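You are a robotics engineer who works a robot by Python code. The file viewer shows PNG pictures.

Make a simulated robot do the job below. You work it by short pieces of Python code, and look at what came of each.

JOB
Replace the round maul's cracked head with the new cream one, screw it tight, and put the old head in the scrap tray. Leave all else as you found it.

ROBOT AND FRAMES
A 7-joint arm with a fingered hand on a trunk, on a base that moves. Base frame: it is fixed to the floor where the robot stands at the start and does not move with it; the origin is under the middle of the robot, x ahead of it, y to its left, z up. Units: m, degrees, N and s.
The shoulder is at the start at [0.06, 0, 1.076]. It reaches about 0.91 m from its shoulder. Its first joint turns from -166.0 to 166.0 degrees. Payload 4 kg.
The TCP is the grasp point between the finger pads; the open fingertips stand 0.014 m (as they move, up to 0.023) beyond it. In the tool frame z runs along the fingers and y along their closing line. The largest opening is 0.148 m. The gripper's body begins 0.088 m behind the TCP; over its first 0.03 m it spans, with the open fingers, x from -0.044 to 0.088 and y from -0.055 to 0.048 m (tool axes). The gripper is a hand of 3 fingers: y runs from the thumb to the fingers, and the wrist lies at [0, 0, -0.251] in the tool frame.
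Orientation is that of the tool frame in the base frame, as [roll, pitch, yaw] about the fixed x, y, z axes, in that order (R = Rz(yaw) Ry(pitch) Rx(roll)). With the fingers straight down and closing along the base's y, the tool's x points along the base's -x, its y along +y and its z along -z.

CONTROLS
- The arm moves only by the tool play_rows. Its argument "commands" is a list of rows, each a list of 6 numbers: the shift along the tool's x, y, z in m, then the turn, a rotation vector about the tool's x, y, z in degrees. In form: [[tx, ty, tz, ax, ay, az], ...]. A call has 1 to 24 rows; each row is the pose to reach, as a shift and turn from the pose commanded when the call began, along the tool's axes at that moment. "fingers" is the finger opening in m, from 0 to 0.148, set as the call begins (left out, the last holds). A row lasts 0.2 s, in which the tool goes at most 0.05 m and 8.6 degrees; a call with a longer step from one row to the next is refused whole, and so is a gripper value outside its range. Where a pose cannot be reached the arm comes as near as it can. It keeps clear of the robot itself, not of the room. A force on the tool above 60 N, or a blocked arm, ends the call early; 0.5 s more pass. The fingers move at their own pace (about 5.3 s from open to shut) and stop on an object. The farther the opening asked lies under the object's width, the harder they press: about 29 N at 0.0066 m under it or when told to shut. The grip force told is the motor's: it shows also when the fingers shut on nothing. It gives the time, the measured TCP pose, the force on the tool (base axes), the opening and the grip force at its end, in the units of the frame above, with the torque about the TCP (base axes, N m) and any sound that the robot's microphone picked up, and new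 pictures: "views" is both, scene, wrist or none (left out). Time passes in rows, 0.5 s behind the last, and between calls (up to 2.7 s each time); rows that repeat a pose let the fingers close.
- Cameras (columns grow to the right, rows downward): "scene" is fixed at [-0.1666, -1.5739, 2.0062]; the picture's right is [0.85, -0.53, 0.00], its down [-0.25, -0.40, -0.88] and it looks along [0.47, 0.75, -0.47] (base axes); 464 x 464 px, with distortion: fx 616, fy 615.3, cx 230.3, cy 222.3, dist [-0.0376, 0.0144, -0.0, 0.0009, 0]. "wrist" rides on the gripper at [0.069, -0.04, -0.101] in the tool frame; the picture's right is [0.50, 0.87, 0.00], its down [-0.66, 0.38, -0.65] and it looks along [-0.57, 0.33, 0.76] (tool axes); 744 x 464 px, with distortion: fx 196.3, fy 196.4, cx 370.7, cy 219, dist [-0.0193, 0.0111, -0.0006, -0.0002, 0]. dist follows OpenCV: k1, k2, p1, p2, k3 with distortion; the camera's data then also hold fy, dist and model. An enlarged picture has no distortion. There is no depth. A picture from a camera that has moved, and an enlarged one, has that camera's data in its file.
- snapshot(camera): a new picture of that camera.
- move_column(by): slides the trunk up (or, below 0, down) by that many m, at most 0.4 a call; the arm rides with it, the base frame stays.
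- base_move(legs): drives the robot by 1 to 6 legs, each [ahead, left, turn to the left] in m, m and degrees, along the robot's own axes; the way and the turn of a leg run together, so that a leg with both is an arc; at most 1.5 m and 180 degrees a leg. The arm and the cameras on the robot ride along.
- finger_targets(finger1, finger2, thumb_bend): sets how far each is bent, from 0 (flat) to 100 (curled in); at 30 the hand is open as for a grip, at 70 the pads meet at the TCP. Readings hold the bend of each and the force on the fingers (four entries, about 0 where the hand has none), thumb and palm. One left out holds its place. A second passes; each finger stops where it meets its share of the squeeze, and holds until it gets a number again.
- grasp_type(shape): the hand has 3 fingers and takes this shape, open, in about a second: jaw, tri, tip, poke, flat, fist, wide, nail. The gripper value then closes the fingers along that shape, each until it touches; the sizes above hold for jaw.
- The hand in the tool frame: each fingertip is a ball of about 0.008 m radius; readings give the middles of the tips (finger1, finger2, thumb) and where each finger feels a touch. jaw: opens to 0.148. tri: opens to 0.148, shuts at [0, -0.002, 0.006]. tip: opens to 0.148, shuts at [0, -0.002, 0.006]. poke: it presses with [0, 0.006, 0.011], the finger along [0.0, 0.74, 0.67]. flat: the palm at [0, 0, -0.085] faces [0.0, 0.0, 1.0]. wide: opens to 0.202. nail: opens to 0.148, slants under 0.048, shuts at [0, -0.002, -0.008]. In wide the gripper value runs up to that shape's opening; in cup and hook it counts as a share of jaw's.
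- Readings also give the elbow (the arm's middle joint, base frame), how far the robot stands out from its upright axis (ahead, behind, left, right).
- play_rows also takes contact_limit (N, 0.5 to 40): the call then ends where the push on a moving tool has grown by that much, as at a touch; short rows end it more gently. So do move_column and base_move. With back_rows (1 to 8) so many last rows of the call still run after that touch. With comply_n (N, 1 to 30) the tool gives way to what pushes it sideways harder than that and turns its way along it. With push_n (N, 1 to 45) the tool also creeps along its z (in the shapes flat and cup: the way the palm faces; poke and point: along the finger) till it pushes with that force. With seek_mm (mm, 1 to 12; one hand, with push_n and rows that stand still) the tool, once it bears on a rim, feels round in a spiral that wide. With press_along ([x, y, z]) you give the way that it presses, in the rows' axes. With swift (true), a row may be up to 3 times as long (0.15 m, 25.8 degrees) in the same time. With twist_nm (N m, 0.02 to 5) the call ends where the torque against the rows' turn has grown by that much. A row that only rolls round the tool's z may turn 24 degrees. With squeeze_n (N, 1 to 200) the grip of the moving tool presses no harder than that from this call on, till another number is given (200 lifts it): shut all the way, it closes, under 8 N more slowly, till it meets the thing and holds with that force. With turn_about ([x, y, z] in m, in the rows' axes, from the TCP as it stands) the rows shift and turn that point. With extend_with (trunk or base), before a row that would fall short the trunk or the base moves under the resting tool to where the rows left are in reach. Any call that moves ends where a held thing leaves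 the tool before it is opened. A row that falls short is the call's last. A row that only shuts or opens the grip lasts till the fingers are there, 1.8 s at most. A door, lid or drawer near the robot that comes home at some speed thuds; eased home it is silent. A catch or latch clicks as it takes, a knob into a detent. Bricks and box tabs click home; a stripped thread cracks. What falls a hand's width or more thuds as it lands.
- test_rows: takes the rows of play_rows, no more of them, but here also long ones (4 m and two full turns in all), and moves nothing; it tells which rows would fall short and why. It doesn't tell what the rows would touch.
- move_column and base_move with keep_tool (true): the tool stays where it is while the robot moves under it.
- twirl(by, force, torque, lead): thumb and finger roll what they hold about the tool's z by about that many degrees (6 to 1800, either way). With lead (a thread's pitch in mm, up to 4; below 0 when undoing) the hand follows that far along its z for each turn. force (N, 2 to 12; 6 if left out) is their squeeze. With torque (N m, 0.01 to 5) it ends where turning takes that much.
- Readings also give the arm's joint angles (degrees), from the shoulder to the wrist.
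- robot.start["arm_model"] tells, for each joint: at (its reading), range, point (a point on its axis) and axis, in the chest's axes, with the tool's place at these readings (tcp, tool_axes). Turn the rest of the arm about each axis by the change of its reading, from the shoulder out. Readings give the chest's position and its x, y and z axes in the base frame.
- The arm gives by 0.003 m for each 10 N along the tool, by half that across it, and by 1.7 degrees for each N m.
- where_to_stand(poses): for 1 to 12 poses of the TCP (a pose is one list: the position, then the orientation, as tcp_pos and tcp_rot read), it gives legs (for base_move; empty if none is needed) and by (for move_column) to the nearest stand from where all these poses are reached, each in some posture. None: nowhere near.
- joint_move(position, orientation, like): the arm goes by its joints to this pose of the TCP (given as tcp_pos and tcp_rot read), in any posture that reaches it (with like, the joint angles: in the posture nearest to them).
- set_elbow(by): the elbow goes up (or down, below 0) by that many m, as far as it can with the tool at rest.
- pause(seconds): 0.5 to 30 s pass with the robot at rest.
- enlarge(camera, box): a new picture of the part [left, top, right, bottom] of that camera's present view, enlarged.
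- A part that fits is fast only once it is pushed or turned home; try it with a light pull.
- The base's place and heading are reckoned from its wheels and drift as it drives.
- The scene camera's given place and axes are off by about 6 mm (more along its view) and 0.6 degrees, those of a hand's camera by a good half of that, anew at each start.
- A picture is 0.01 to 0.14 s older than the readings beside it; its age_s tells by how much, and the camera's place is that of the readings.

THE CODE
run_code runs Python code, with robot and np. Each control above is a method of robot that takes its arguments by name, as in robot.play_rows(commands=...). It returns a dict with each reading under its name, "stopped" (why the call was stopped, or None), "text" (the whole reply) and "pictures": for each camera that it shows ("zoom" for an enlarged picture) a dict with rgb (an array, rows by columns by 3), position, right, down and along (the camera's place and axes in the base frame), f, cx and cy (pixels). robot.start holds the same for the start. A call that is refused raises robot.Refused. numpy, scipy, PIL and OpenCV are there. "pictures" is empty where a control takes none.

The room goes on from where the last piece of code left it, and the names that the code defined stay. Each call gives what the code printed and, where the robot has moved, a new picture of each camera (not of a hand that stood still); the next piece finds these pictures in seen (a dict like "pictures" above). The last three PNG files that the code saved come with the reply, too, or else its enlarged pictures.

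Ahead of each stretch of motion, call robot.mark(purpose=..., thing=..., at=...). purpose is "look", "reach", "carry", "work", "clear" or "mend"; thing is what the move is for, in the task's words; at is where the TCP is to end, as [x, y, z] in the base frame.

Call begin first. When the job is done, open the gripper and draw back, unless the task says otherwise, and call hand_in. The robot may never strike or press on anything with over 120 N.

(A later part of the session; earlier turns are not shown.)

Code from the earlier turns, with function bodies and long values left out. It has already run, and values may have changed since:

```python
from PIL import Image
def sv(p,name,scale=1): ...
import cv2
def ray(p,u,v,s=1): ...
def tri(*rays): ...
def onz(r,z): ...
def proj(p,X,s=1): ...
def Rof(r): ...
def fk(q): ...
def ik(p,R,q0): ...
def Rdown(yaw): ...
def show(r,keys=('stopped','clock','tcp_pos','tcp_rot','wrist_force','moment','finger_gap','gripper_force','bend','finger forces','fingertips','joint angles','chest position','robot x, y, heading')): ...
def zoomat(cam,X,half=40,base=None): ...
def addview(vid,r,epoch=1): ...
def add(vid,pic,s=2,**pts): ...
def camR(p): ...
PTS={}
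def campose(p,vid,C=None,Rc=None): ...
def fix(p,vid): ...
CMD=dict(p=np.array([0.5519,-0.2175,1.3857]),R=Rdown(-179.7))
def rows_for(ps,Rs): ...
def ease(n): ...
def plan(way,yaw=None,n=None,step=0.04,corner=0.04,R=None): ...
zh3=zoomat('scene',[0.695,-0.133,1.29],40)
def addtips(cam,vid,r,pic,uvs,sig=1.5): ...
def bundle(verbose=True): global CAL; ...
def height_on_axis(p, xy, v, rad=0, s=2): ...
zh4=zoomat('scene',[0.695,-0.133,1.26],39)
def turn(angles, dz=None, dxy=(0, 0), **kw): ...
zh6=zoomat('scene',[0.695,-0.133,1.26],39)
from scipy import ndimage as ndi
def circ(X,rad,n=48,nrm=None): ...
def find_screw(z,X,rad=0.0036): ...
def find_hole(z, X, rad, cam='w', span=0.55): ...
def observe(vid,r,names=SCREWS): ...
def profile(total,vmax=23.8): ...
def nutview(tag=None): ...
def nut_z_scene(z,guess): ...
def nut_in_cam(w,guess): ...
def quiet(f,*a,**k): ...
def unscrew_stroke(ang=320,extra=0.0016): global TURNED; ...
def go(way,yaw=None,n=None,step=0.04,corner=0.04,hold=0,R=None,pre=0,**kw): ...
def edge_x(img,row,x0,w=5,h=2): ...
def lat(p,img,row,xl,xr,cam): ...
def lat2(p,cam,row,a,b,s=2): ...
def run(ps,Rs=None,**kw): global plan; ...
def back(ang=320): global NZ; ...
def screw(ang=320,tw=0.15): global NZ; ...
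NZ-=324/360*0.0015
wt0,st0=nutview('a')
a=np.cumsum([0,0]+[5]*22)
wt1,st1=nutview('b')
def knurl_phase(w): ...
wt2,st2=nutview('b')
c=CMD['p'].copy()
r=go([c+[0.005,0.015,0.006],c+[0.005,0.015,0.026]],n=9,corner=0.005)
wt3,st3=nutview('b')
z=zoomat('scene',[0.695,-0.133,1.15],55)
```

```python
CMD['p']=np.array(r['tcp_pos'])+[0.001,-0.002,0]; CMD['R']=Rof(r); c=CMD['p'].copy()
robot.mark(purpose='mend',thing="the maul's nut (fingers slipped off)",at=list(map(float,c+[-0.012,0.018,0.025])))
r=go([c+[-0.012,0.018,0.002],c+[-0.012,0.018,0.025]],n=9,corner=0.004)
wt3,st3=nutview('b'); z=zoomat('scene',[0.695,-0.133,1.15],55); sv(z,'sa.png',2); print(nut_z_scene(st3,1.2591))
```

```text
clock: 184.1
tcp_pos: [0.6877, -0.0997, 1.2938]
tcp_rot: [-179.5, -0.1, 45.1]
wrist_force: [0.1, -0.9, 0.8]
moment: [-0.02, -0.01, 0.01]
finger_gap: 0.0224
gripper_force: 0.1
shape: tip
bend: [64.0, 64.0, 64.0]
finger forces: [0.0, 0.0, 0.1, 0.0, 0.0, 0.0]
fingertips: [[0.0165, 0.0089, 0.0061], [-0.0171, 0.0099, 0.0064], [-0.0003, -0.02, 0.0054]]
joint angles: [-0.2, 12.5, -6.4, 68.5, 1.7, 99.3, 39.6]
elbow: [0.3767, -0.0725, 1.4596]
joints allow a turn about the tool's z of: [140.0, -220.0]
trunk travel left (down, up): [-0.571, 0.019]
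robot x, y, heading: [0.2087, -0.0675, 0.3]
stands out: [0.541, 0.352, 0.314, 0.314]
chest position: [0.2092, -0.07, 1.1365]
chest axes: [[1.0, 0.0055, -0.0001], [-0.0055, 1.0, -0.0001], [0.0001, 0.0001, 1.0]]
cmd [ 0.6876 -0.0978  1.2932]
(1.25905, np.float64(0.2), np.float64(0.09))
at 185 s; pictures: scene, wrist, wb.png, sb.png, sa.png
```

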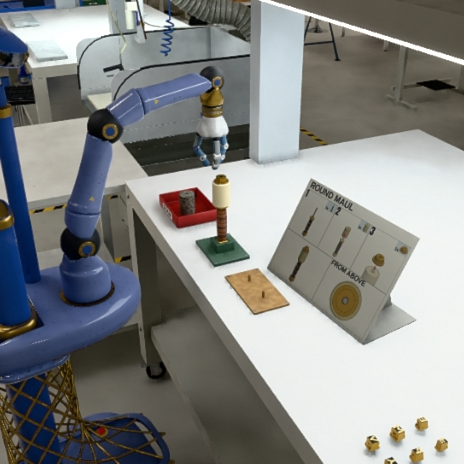

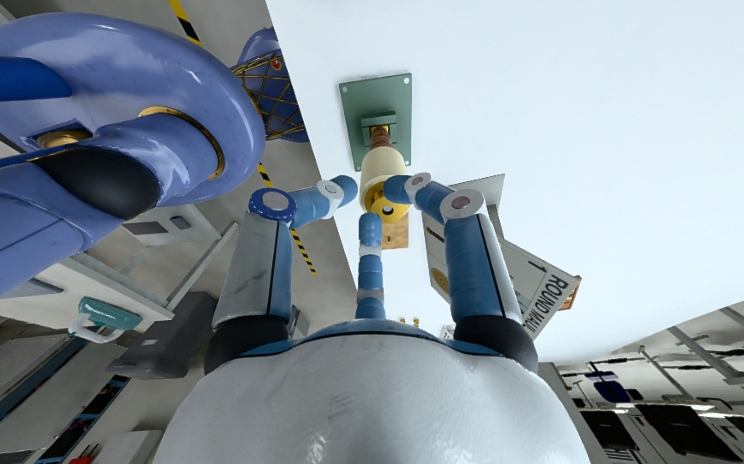

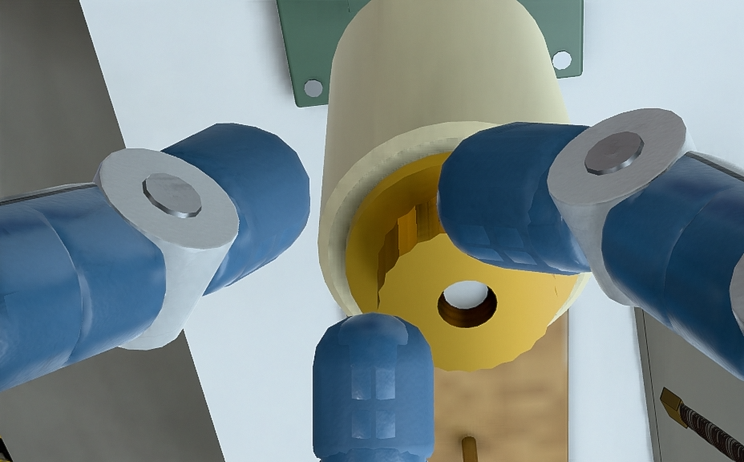

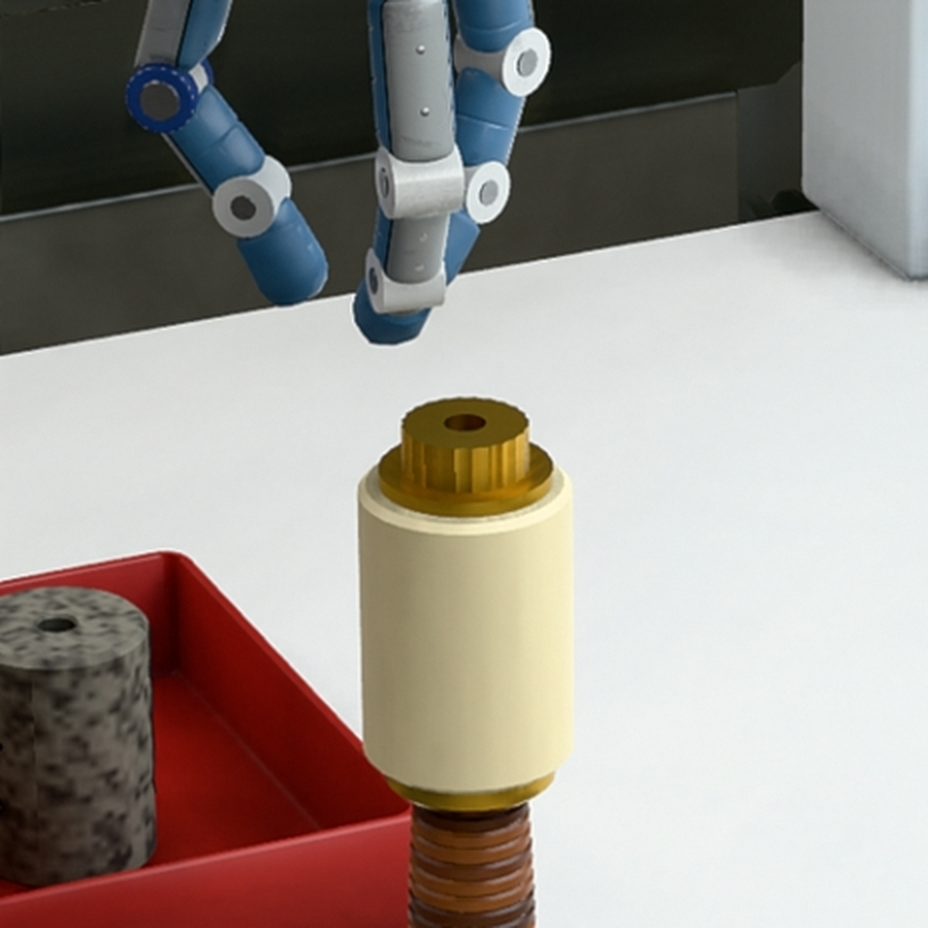

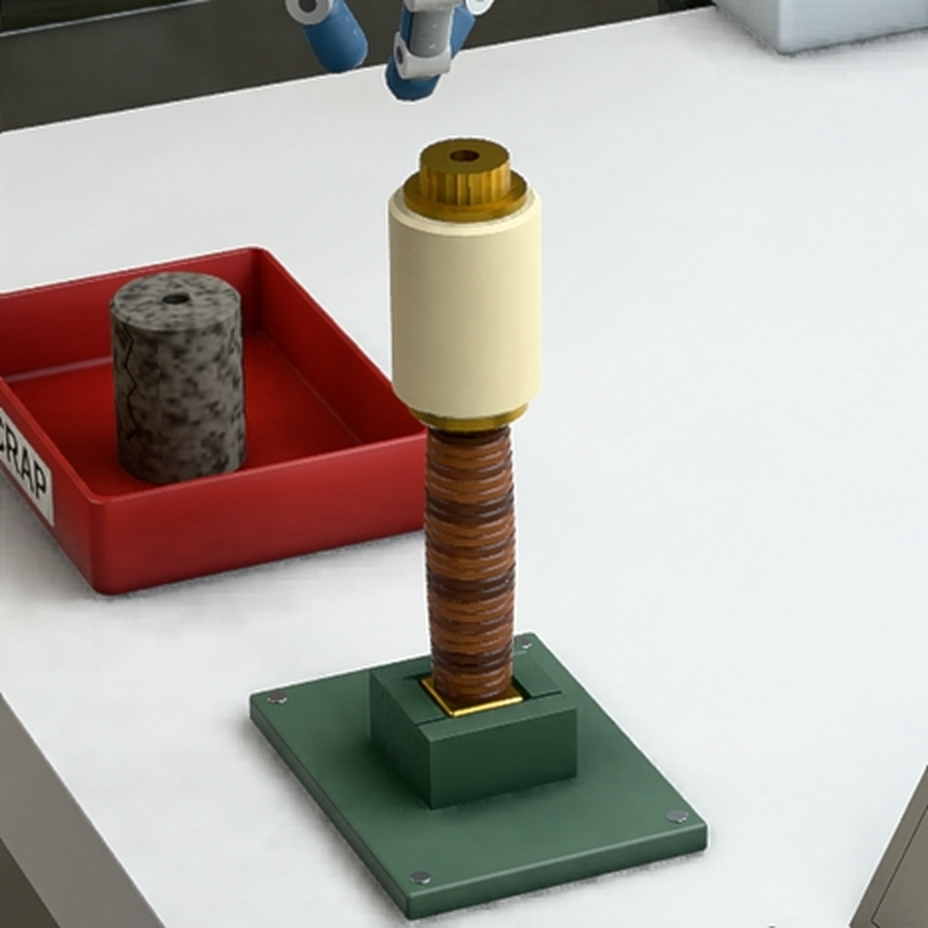

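```python
wt4=robot.enlarge(camera='wrist',box=[349,165,427,243])['pictures']['zoom']
def rect(w,uv=None):
    p=fix(w,'w'); g=np.r_[PTS['nut_top'][:2],1.2591] if uv is None else onz(ray(p,*uv),1.2591)
    f=find_hole(w,g,0.00525); C=f[3]; s=f[1]/0.00525
    xs=np.linspace(-0.019,0.019,456); X,Y=np.meshgrid(xs,-xs); P=C+np.stack([X,Y,0*X],-1)*s-p['position']
    u=p['f']*(P@p['right'])/(P@p['along'])+p['cx']; v=p['f']*(P@p['down'])/(P@p['along'])+p['cy']
    im=cv2.remap(w['rgb'],u.astype(np.float32),v.astype(np.float32),cv2.INTER_CUBIC)
    for k in range(24):
        t=np.radians(3.65+15*k); cv2.line(im,(int(228+196*np.cos(t)),int(228-196*np.sin(t))),(int(228+206*np.cos(t)),int(228-206*np.sin(t))),(255,0,0),1)
    return im
ims=[rect(wt1,(367,274)),rect(wt3,(467,303))]
Image.fromarray(np.hstack(ims)).resize((1824,912),Image.BICUBIC).save('sa.png')
Image.fromarray(np.hstack([s['rgb'][190:275,175:290] for s in (zh4,st1,st3)])).resize((345*5,85*5),Image.BICUBIC).save('sb.png')
```

```text
at 185 s; pictures: sa.png, sb.png
```

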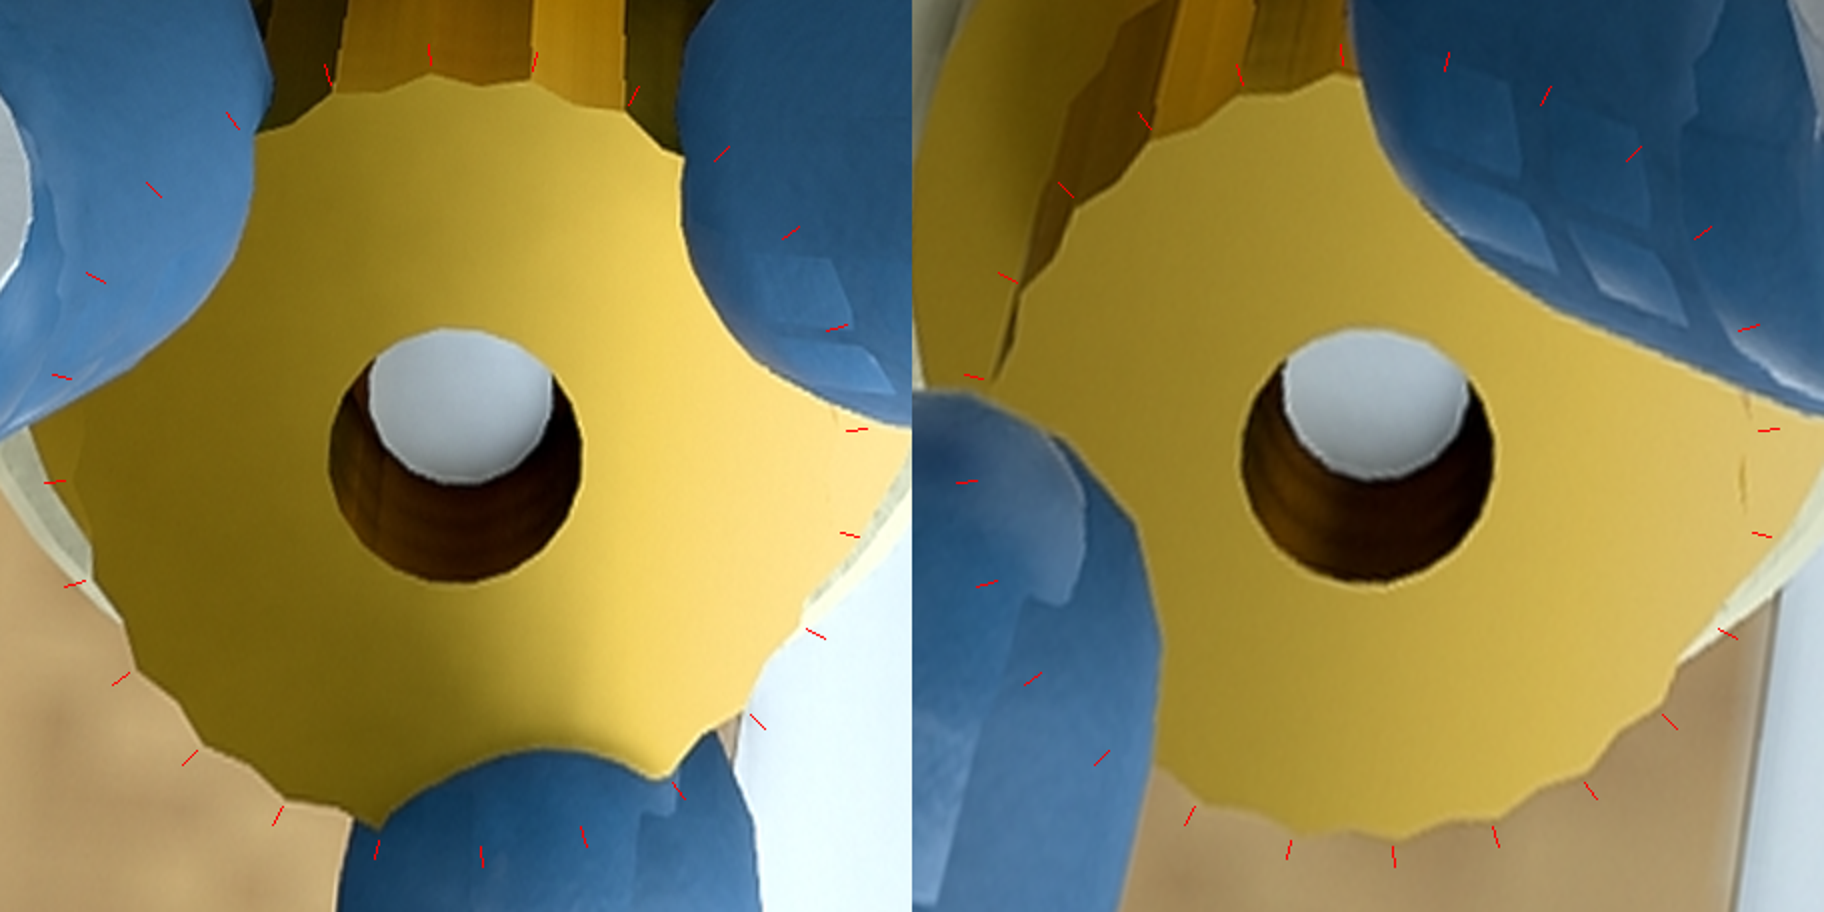

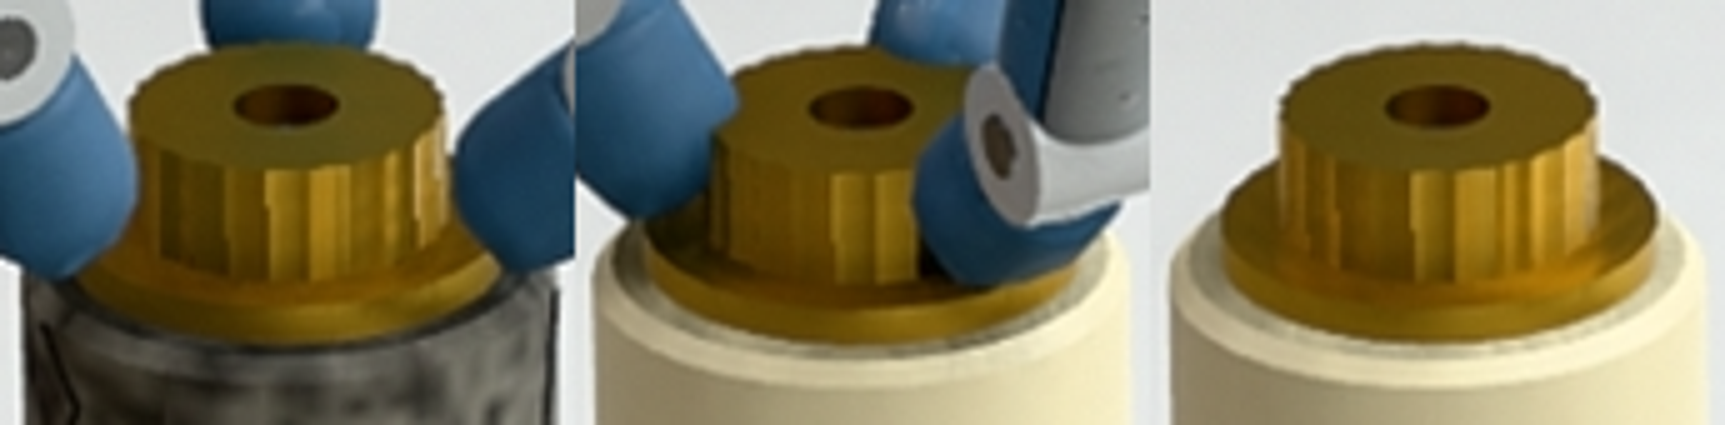

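```python
def polar(w,uv,dz,a0,a1,r0=0.0205,r1=0.0235):
    p=fix(w,'w'); f=find_hole(w,onz(ray(p,*uv),1.2591),0.00525); C=p['position']+(f[3]-p['position'])*0.00525/f[1]
    ang=np.arange(a0,a1,0.2); rr=np.linspace(r0,r1,120); A,Rr=np.meshgrid(np.radians(ang),rr)
    P=C+np.stack([Rr*np.cos(A),Rr*np.sin(A),0*A+dz],-1)-p['position']
    u=p['f']*(P@p['right'])/(P@p['along'])+p['cx']; v=p['f']*(P@p['down'])/(P@p['along'])+p['cy']
    return ang,rr,cv2.remap(w['rgb'],u.astype(np.float32),v.astype(np.float32),cv2.INTER_LINEAR)
uv4=proj(fix(wt4,'w'),onz(ray(fix(wt3,'w'),467,303),1.2591))
out=[]
for nm,w,uv,a0,a1 in [('before',wt0,(369,260),75,165),('tight',wt1,(367,274),45,135),('now',wt3,(467,303),92,140),('now2',wt4,uv4,92,140)]:
    ang,rr,im=polar(w,uv,-0.016,a0,a1,0.020,0.024); out.append(cv2.resize(im,(900,160)))
    b=im[...,2].astype(float)/im[...,0].clip(1); g=np.gradient(ndi.gaussian_filter(b,(2,1)),axis=0)
    i=g.argmax(0); e=np.array([(rr[max(k-6,0):k+7]*g[max(k-6,0):k+7,j]).sum()/g[max(k-6,0):k+7,j].sum() for j,k in enumerate(i)])*1000
    e-=np.polyval(np.polyfit(ang-ang.mean(),e,2),ang-ang.mean()); e=np.clip(e,-.15,.15)
    print(nm,[(N,round(abs(c),3),round((np.degrees(np.angle(c))/N)%(360/N),1)) for N in (20,24,28,32,36,40) for c in [2*np.mean(e*np.exp(1j*N*np.radians(ang)))]].__repr__().replace('np.float64',''))
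Image.fromarray(np.vstack(out)).save('sa.png')
```

```text
before [(20, (0.01), (6.5)), (24, (0.004), (8.1)), (28, (0.053), (7.6)), (32, (0.009), (7.6)), (36, (0.007), (4.5)), (40, (0.008), (5.3))]
tight [(20, (0.06), (10.6)), (24, (0.046), (1.7)), (28, (0.011), (3.6)), (32, (0.013), (0.4)), (36, (0.009), (3.7)), (40, (0.003), (3.8))]
now [(20, (0.004), (1.9)), (24, (0.029), (14.8)), (28, (0.043), (3.3)), (32, (0.02), (5.8)), (36, (0.006), (2.9)), (40, (0.01), (4.1))]
now2 [(20, (0.005), (4.4)), (24, (0.037), (13.9)), (28, (0.056), (2.7)), (32, (0.027), (5.3)), (36, (0.01), (3.7)), (40, (0.008), (5.3))]
at 185 s; pictures: sa.png
```

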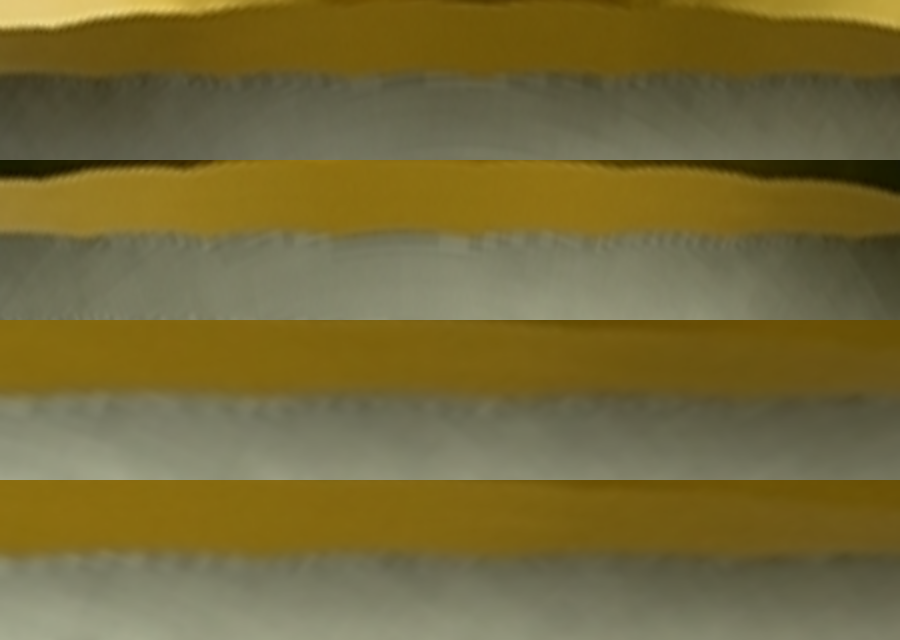

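```python
robot.mark(purpose='clear',thing='the maul',at=[0.55,-0.09,1.34])
r=go([[0.55,-0.09,1.34]],n=9,fingers=0.09)
z=zoomat('scene',[0.695,-0.133,1.12],75); sv(z,'sa.png',2)
sf=zoomat('scene',[0.695,-0.133,1.26],39); sv(sf,'sb.png',2); print(nut_z_scene(sf,1.2591))
w=zoomat('wrist',[0.6965,-0.1336,1.22],42); sv(w,'wa.png',2)
```

```text
clock: 187.3
tcp_pos: [0.5493, -0.0928, 1.3398]
tcp_rot: [-179.7, -0.1, 45.0]
wrist_force: [0.0, -0.1, 1.0]
moment: [0.0, 0.02, -0.03]
finger_gap: 0.0896
gripper_force: 0.0
shape: tip
bend: [46.0, 46.0, 46.0]
finger forces: [0.1, 0.1, 0.1, 0.0, 0.0, 0.0]
fingertips: [[0.0455, 0.0261, 0.0057], [-0.0467, 0.0255, 0.0057], [-0.0001, -0.0528, 0.0061]]
joint angles: [-1.2, -9.8, -5.3, 85.3, -0.6, 104.6, 41.2]
elbow: [0.2487, -0.0726, 1.4722]
joints allow a turn about the tool's z of: [130.0, -220.0]
trunk travel left (down, up): [-0.571, 0.019]
robot x, y, heading: [0.2087, -0.0675, 0.3]
stands out: [0.421, 0.352, 0.314, 0.314]
chest position: [0.2092, -0.0701, 1.1365]
chest axes: [[1.0, 0.0055, -0.0001], [-0.0055, 1.0, -0.0001], [0.0001, 0.0001, 1.0]]
cmd [ 0.55 -0.09  1.34]
(1.25912, np.float64(0.09), np.float64(0.07))
at 187 s; pictures: scene, wrist, sa.png, sb.png, wa.png
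```

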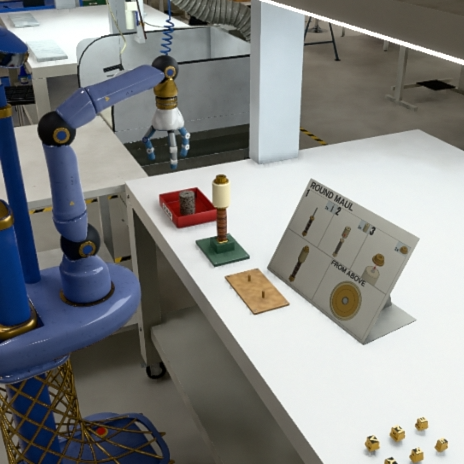

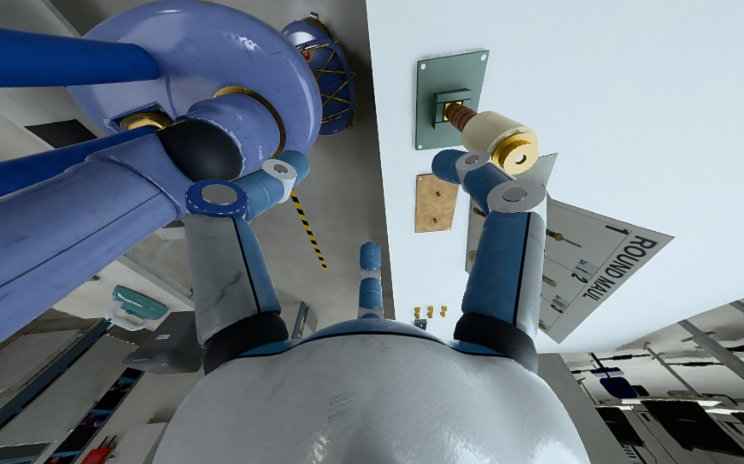

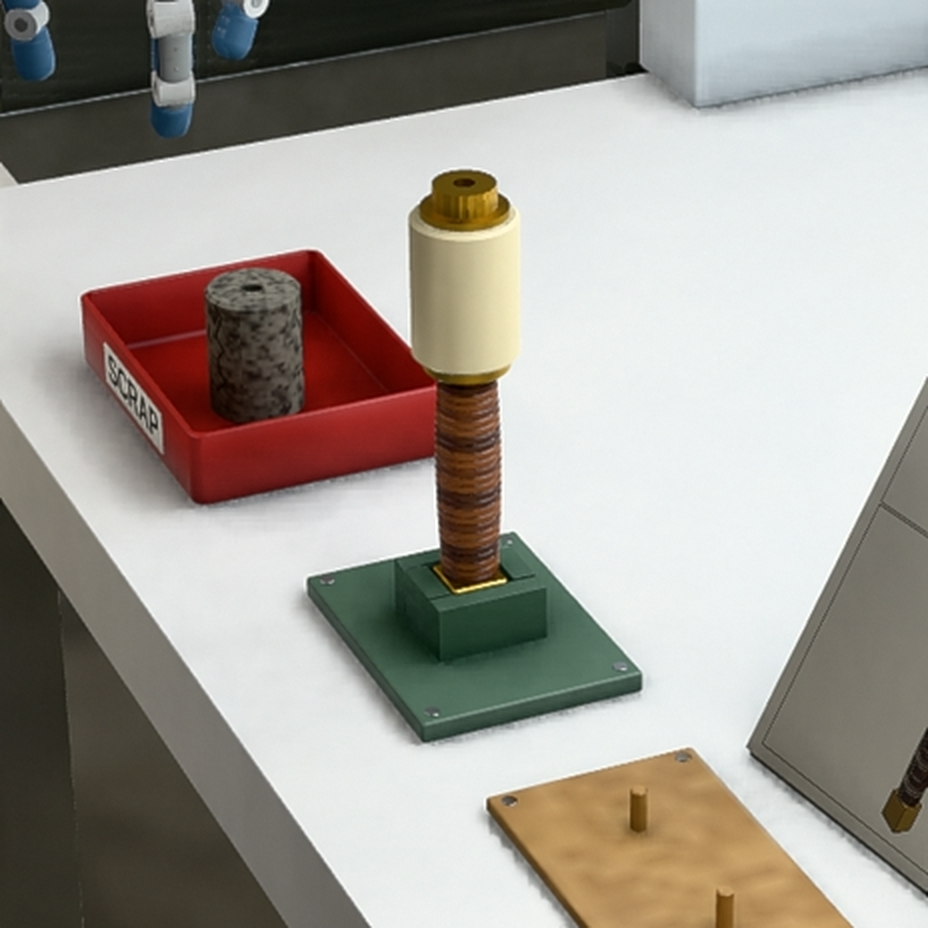

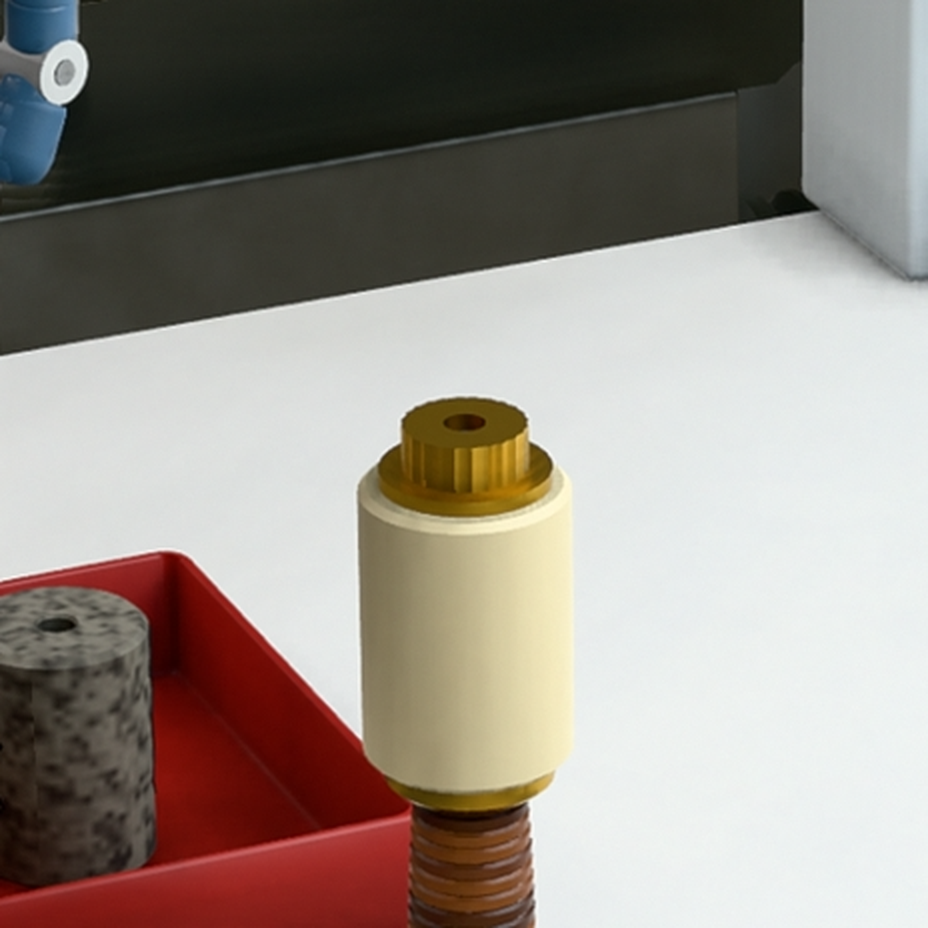

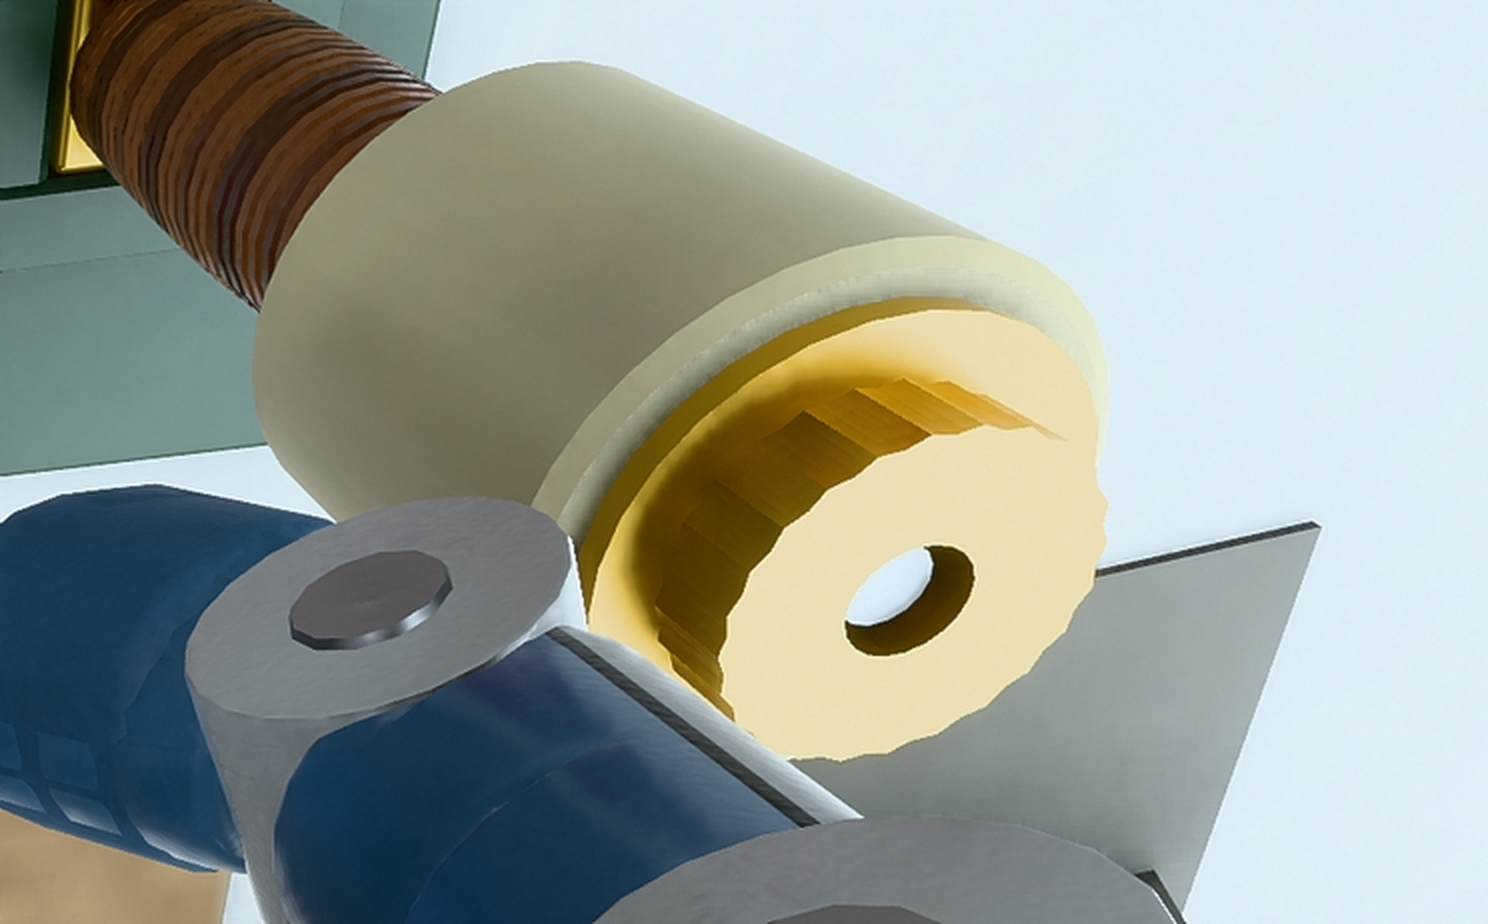

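Request:
hand_in()

```text
Handed in.
```

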